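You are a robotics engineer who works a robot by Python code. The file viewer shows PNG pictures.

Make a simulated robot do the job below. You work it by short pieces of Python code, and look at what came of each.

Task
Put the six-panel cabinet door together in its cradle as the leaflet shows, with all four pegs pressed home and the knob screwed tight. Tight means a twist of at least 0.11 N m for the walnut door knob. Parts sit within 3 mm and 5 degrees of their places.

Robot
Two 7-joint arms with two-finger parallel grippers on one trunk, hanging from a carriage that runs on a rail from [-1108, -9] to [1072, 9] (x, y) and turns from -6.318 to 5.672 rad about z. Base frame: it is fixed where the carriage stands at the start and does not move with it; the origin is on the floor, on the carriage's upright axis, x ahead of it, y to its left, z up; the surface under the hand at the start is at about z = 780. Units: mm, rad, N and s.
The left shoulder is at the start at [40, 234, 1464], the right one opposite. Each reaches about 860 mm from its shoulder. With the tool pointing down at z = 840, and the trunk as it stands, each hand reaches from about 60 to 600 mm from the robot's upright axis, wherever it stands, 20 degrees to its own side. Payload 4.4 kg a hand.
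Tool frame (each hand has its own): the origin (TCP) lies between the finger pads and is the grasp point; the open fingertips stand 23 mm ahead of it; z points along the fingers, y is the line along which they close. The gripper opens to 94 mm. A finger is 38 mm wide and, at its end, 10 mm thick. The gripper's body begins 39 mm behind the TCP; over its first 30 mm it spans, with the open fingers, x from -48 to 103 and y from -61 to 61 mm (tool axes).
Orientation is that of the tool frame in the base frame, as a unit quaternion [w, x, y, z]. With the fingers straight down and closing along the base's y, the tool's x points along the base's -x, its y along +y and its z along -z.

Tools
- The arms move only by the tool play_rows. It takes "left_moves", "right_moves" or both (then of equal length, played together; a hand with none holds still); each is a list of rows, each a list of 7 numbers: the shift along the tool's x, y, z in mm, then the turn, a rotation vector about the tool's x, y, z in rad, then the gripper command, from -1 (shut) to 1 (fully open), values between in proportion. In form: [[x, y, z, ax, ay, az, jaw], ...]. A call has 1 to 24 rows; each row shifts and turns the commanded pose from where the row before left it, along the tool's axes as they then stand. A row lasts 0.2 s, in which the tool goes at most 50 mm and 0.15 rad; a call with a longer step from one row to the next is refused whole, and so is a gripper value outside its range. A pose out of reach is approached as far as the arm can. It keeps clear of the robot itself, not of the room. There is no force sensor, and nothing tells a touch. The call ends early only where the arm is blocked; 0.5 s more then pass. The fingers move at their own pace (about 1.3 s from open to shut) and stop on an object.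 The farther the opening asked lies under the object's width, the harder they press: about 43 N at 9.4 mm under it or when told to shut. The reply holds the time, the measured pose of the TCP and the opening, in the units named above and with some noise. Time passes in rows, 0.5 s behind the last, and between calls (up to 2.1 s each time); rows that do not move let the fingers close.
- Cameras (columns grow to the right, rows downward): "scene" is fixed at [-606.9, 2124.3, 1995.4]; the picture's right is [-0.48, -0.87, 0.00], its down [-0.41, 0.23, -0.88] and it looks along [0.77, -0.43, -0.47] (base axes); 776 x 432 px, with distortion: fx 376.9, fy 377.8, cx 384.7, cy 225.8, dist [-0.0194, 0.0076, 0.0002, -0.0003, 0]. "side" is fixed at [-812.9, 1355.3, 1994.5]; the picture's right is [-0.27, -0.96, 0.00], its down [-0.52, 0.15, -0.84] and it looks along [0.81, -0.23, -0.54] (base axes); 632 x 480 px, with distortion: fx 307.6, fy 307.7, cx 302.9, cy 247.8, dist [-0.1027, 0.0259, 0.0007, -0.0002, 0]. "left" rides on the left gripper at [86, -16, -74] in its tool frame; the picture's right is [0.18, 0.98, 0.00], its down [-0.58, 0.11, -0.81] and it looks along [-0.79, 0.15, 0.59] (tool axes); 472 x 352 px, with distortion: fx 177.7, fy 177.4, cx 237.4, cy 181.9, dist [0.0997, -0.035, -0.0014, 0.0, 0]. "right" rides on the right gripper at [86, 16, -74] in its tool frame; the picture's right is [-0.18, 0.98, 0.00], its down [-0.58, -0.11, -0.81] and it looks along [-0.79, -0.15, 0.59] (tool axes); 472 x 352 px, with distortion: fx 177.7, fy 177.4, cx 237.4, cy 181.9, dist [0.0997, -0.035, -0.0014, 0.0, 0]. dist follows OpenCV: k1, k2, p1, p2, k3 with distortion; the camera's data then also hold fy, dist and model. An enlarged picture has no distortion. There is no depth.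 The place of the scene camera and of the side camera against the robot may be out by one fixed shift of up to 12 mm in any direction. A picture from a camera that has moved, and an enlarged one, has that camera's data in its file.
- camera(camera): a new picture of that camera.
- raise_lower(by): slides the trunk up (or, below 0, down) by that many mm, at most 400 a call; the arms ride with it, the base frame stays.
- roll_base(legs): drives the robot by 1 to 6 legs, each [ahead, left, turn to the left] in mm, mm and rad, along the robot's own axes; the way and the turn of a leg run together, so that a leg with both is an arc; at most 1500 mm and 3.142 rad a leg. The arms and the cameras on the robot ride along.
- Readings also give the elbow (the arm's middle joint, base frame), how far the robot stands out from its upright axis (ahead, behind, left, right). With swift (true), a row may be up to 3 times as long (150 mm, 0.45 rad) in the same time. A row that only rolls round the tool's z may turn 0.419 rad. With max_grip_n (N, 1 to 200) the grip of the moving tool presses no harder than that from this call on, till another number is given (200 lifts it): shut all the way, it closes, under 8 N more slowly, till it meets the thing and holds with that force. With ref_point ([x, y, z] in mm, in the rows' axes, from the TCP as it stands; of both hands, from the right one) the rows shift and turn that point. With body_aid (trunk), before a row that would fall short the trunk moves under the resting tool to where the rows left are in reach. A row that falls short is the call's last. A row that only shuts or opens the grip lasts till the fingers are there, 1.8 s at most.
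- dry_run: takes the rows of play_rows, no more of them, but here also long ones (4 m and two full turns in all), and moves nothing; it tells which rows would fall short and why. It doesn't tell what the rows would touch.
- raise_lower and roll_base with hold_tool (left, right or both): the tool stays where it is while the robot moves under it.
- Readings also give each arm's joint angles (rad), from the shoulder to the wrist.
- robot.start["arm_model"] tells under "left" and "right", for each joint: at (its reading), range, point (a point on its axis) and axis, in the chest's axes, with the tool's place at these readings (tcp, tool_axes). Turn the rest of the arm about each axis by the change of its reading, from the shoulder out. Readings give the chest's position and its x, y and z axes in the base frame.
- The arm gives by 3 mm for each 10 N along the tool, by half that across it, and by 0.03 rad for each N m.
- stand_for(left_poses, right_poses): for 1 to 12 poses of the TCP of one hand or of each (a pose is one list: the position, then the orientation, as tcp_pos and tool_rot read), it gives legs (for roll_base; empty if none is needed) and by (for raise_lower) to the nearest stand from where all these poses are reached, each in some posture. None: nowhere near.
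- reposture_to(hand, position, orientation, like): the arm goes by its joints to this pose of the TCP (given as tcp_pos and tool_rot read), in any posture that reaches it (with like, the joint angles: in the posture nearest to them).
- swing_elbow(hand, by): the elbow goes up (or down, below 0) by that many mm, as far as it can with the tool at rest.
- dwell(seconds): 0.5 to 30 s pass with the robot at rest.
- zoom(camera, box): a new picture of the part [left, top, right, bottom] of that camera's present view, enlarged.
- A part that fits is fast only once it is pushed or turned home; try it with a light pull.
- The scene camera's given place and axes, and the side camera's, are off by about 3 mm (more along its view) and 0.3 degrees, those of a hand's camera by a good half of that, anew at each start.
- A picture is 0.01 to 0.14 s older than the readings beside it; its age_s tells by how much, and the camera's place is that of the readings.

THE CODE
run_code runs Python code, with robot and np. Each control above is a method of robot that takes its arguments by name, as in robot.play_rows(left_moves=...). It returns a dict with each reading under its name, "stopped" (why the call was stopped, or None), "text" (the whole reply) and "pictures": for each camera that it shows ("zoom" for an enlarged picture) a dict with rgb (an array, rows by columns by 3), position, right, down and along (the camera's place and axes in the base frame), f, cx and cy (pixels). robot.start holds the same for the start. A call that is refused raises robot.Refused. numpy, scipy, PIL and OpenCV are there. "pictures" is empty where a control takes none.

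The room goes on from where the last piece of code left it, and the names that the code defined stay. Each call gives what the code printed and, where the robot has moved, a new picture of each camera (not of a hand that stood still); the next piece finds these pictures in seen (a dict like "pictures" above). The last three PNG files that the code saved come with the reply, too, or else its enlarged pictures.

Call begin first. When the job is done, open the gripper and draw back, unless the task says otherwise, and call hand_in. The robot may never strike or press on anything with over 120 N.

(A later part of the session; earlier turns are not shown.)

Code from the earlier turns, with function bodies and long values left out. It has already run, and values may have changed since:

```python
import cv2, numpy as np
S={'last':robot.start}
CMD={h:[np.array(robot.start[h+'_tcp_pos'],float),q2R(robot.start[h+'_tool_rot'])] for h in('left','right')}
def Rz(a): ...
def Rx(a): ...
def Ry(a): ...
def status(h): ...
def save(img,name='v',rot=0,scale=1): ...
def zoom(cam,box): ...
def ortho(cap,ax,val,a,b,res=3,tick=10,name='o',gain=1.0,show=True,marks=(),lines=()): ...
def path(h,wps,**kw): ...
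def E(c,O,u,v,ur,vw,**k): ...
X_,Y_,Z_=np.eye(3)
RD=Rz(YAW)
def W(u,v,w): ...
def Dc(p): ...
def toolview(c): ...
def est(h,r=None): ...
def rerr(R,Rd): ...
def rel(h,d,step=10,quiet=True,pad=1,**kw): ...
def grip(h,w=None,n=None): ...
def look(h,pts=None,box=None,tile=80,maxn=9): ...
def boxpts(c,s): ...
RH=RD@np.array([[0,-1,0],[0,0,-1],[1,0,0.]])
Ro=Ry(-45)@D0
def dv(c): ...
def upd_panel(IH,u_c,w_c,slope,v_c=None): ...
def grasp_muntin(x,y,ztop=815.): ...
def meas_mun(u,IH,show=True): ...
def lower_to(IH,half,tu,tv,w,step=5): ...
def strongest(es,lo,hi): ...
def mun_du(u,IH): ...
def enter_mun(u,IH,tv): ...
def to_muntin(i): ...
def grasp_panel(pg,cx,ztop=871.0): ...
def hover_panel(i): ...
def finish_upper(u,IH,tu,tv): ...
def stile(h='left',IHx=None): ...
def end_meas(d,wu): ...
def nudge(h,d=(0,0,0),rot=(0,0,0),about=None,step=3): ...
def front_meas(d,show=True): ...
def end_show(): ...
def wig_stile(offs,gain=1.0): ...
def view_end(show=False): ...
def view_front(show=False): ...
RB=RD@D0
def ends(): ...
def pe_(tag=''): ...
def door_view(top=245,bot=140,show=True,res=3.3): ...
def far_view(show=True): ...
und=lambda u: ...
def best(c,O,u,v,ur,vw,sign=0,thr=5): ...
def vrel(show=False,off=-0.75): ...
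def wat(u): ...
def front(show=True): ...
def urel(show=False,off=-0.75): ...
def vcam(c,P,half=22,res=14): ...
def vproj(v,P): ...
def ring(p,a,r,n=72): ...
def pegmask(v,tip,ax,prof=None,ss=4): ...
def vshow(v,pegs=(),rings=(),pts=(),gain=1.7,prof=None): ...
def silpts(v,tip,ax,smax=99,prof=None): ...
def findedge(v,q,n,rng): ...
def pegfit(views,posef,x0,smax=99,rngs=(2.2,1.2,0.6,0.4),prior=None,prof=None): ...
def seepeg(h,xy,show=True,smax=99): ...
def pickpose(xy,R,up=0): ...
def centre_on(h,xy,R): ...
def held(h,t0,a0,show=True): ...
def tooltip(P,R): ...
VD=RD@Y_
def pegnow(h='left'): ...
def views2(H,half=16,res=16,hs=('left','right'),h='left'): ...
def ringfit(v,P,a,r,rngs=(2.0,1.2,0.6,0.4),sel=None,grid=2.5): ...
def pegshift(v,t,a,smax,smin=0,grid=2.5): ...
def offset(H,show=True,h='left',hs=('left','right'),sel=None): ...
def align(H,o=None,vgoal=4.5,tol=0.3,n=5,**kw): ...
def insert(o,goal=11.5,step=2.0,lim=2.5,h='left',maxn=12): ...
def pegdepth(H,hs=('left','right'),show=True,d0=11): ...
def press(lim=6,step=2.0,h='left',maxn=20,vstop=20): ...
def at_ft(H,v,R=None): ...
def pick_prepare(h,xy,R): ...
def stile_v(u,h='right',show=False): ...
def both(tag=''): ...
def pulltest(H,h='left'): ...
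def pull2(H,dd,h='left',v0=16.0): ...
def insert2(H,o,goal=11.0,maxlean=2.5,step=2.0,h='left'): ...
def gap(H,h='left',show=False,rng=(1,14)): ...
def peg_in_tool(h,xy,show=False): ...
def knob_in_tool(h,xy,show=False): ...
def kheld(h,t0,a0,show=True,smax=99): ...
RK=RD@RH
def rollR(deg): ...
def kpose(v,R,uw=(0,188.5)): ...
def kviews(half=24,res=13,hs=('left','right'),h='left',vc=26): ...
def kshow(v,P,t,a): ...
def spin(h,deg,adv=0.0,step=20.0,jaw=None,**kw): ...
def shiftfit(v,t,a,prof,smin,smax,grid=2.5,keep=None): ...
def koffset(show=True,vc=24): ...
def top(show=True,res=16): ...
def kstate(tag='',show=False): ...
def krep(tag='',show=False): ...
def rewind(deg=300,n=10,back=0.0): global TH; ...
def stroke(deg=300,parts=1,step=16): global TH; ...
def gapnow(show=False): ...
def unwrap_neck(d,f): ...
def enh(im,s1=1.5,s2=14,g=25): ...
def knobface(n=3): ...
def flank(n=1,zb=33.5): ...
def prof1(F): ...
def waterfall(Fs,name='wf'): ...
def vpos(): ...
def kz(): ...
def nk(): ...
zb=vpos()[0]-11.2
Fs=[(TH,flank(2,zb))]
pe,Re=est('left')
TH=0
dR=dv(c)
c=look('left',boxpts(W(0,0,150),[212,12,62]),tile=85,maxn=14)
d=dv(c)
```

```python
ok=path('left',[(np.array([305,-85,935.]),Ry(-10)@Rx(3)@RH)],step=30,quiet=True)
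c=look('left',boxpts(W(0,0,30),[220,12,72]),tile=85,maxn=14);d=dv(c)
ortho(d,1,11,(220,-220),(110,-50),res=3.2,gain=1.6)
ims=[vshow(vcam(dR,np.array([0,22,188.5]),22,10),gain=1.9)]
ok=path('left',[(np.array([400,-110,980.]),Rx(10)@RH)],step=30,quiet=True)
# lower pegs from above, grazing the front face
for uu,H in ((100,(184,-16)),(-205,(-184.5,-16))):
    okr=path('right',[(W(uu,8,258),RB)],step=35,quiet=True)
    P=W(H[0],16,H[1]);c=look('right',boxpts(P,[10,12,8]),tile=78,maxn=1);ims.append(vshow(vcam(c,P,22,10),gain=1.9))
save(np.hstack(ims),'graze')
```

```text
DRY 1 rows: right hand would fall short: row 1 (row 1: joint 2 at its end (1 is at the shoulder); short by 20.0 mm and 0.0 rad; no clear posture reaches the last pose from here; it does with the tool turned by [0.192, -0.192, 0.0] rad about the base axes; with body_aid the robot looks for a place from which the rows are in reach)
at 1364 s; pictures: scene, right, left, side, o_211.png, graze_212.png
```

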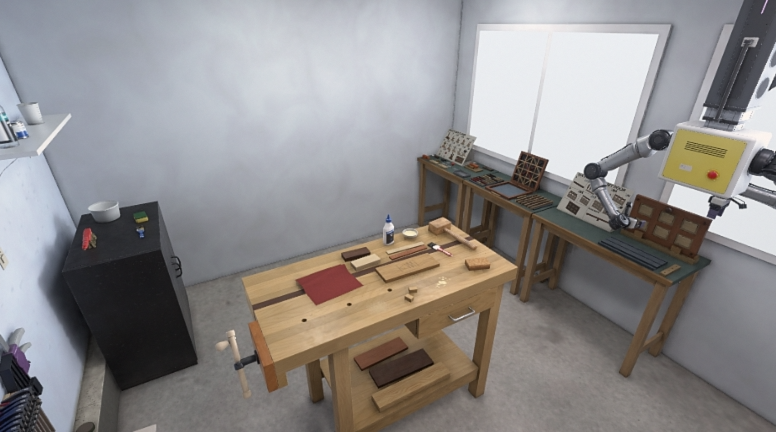

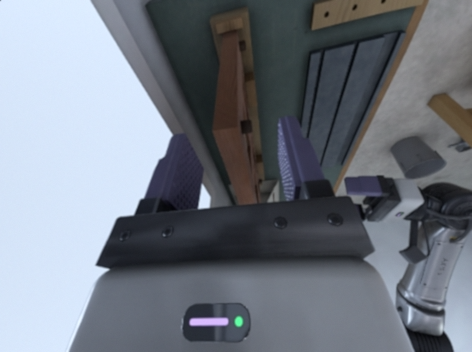

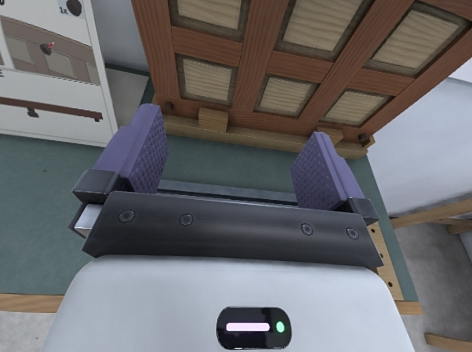

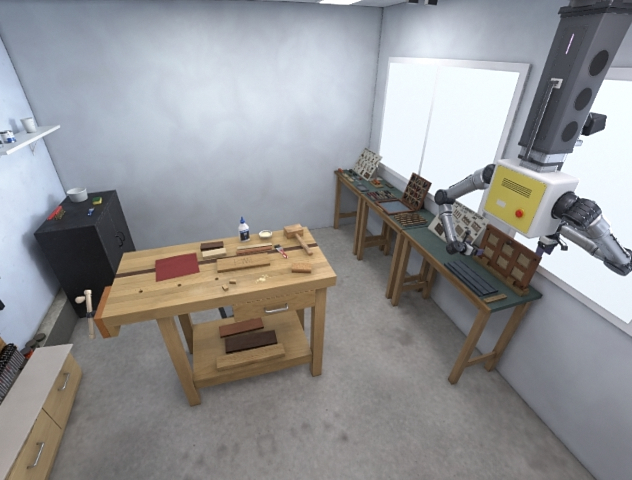

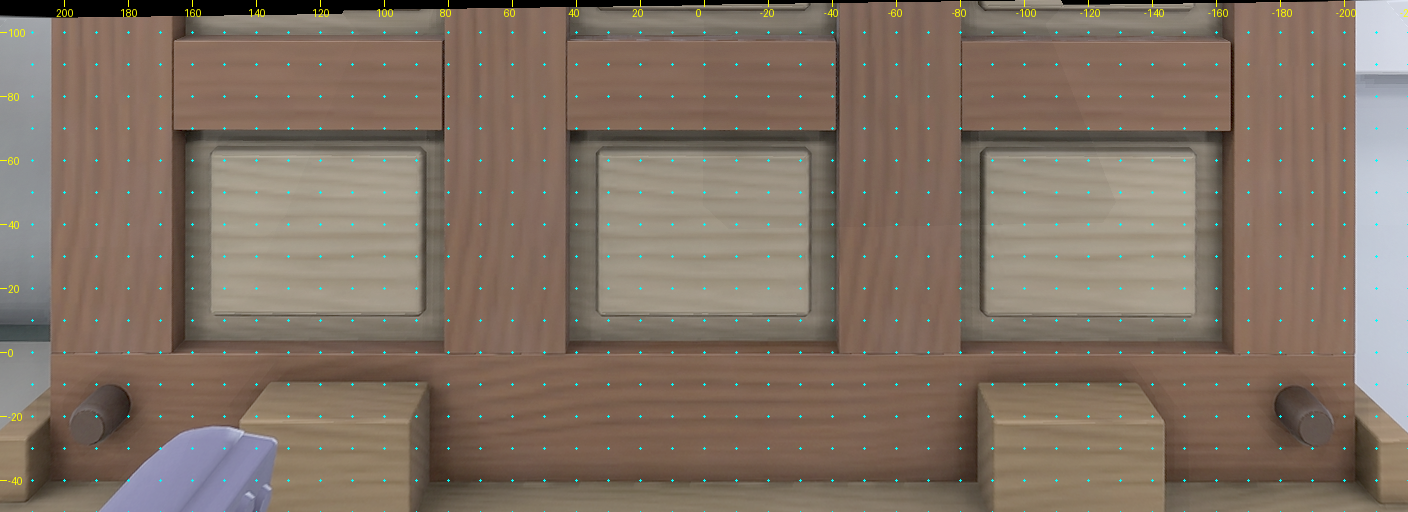

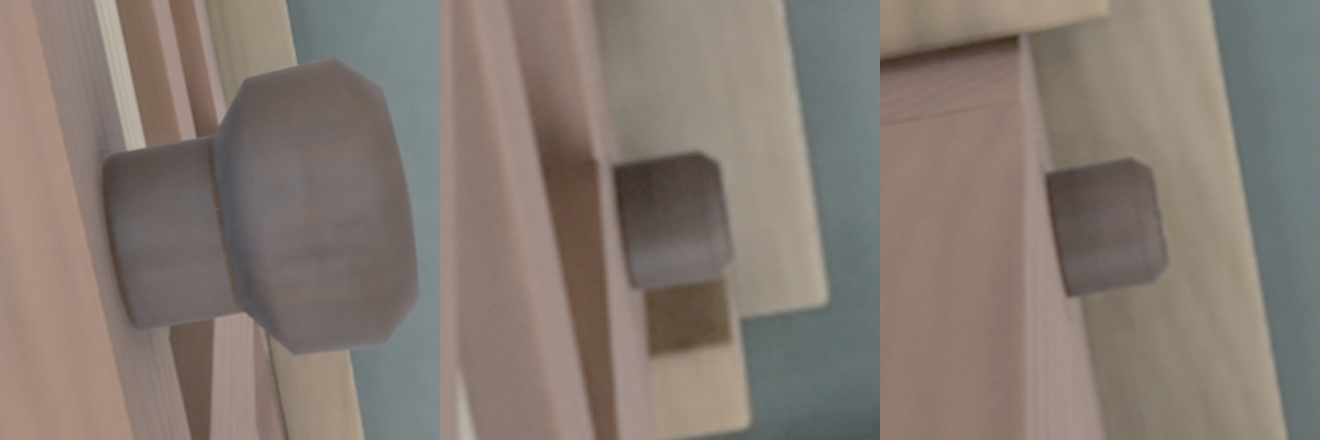

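```python
okr=path('right',[(np.array([10,-300,1100.]),Ry(-25)@RB),(np.array([-40,-300,1020.]),Ro)],step=30,quiet=True)
grip('right',94)
c=look('right',boxpts(W(-203,0,90),[3,25,125]),tile=90,maxn=8);d=dv(c);print(d['pos'])
ortho(d,0,-203.5,(-40,45),(215,-45),res=3,gain=1.7)
for w_ in (200,160,100,40,5,-10): print(w_,E(d,[-203.5,0,w_],Y_,Z_,(-16,16),3,thr=12))
ok=path('left',[(np.array([520,-60,1050.]),Rz(25)@Rx(5)@RH)],step=30,quiet=True)
z=zoom('left',[60,0,330,200]);save(z['rgb'],'leaf')
```

```text
right opening 94.2
[-472.19   37.38  159.25]
200 -15.61(18) -11.56(22) -10.58(-99) 11.02(24) 13.85(49) 15.19(49)
160 -15.63(16) -11.74(18) -10.65(-81) 10.97(36) 14.30(-52)
100 -10.72(-24) 10.80(34)
40 -11.19(23) 10.73(38) 13.99(-28)
5 -11.11(34) 10.70(33) 12.03(-13) 15.36(-30)
-10 10.28(28) 11.62(-52)
at 1368 s; pictures: scene, right, left, side, o_213.png, leaf_214.png
```

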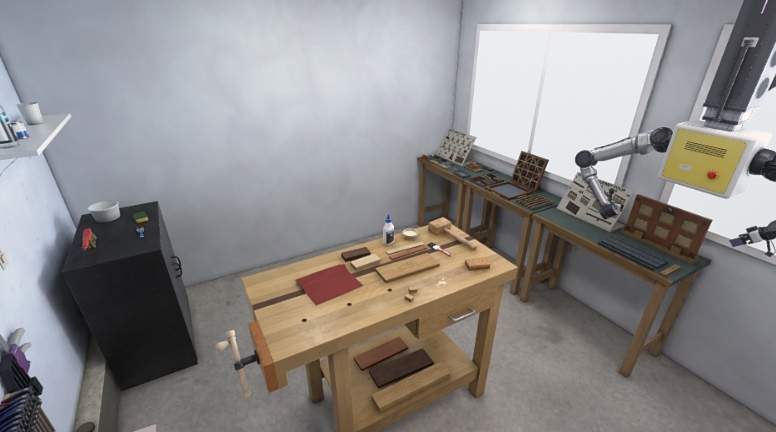

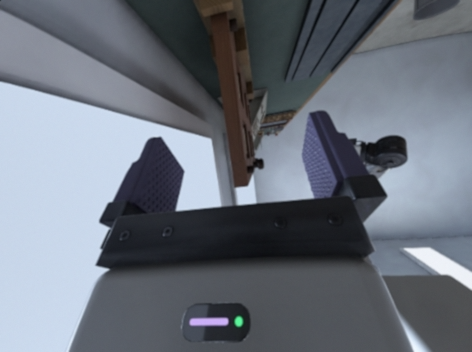

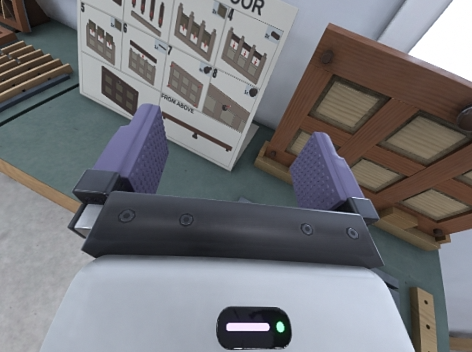

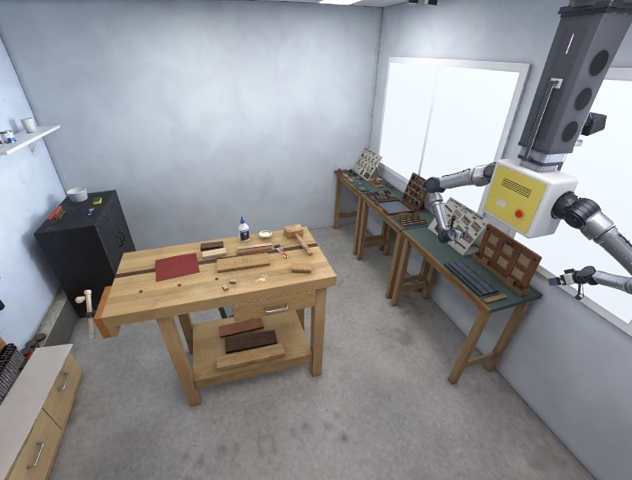

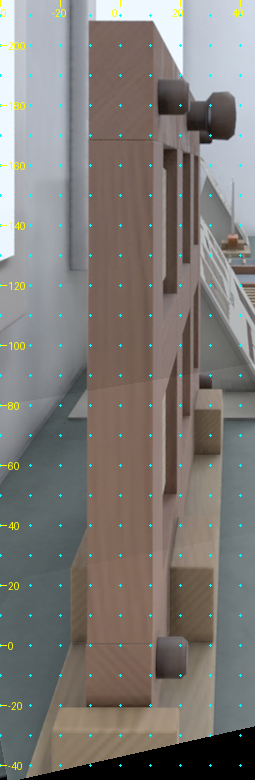

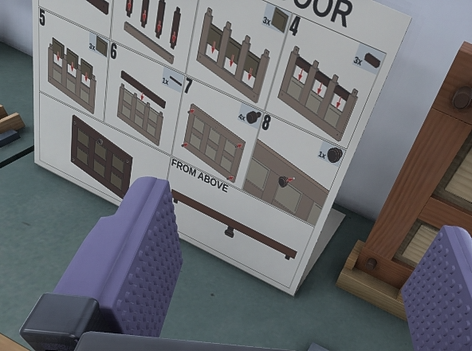

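```python
okr=path('right',[(np.array([-70,-230,1050.]),Ro)],step=30,quiet=True)
ok=path('left',[(np.array([330,-60,1060.]),Ry(-10)@Rx(5)@RH)],step=30,quiet=True)
r=robot.dwell(seconds=3);S['last']=r
status('left');status('right')
z=zoom('left',[70,0,410,200]);save(z['rgb'],'final')
```

```text
left t 1374.5 p [ 328.9  -56.7 1059.2] err [-1.1  3.3 -0.8] rot err(deg) [ 0.14 -0.15  0.29] open 93.7 J [-0.59  0.81 -1.24  2.01 -1.9  -1.49 -1.31] stop None
right t 1374.5 p [ -71.6 -228.8 1048.4] err [-1.6  1.2 -1.6] rot err(deg) [-0.15 -0.18  0.06] open 94.2 J [ 0.54  1.19 -1.58  2.21  1.18 -0.39 -0.74] stop None
at 1374 s; pictures: scene, right, left, side, final_215.png
```

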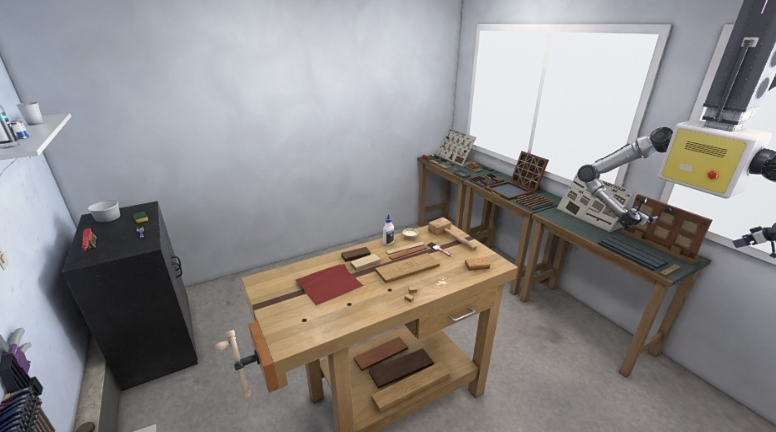

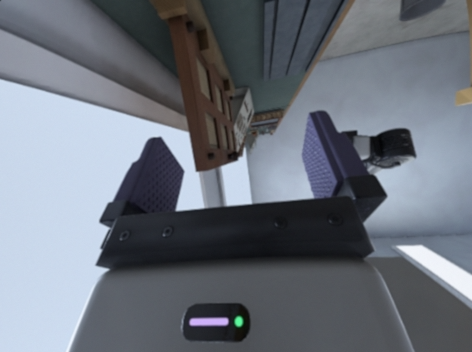

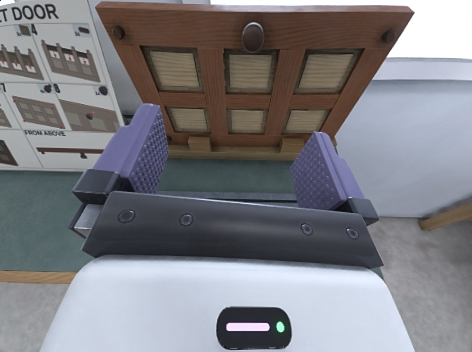

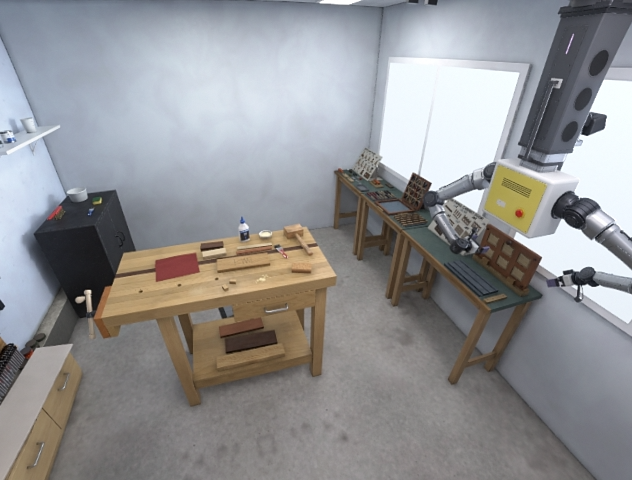

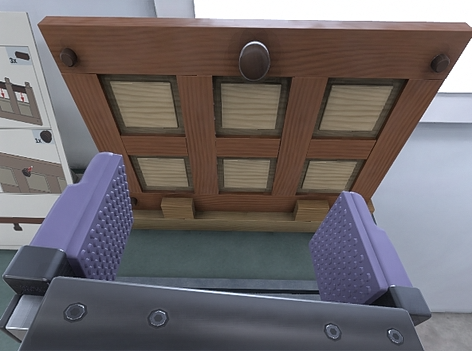

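Request:
hand_in()

```text
Handed in.
```

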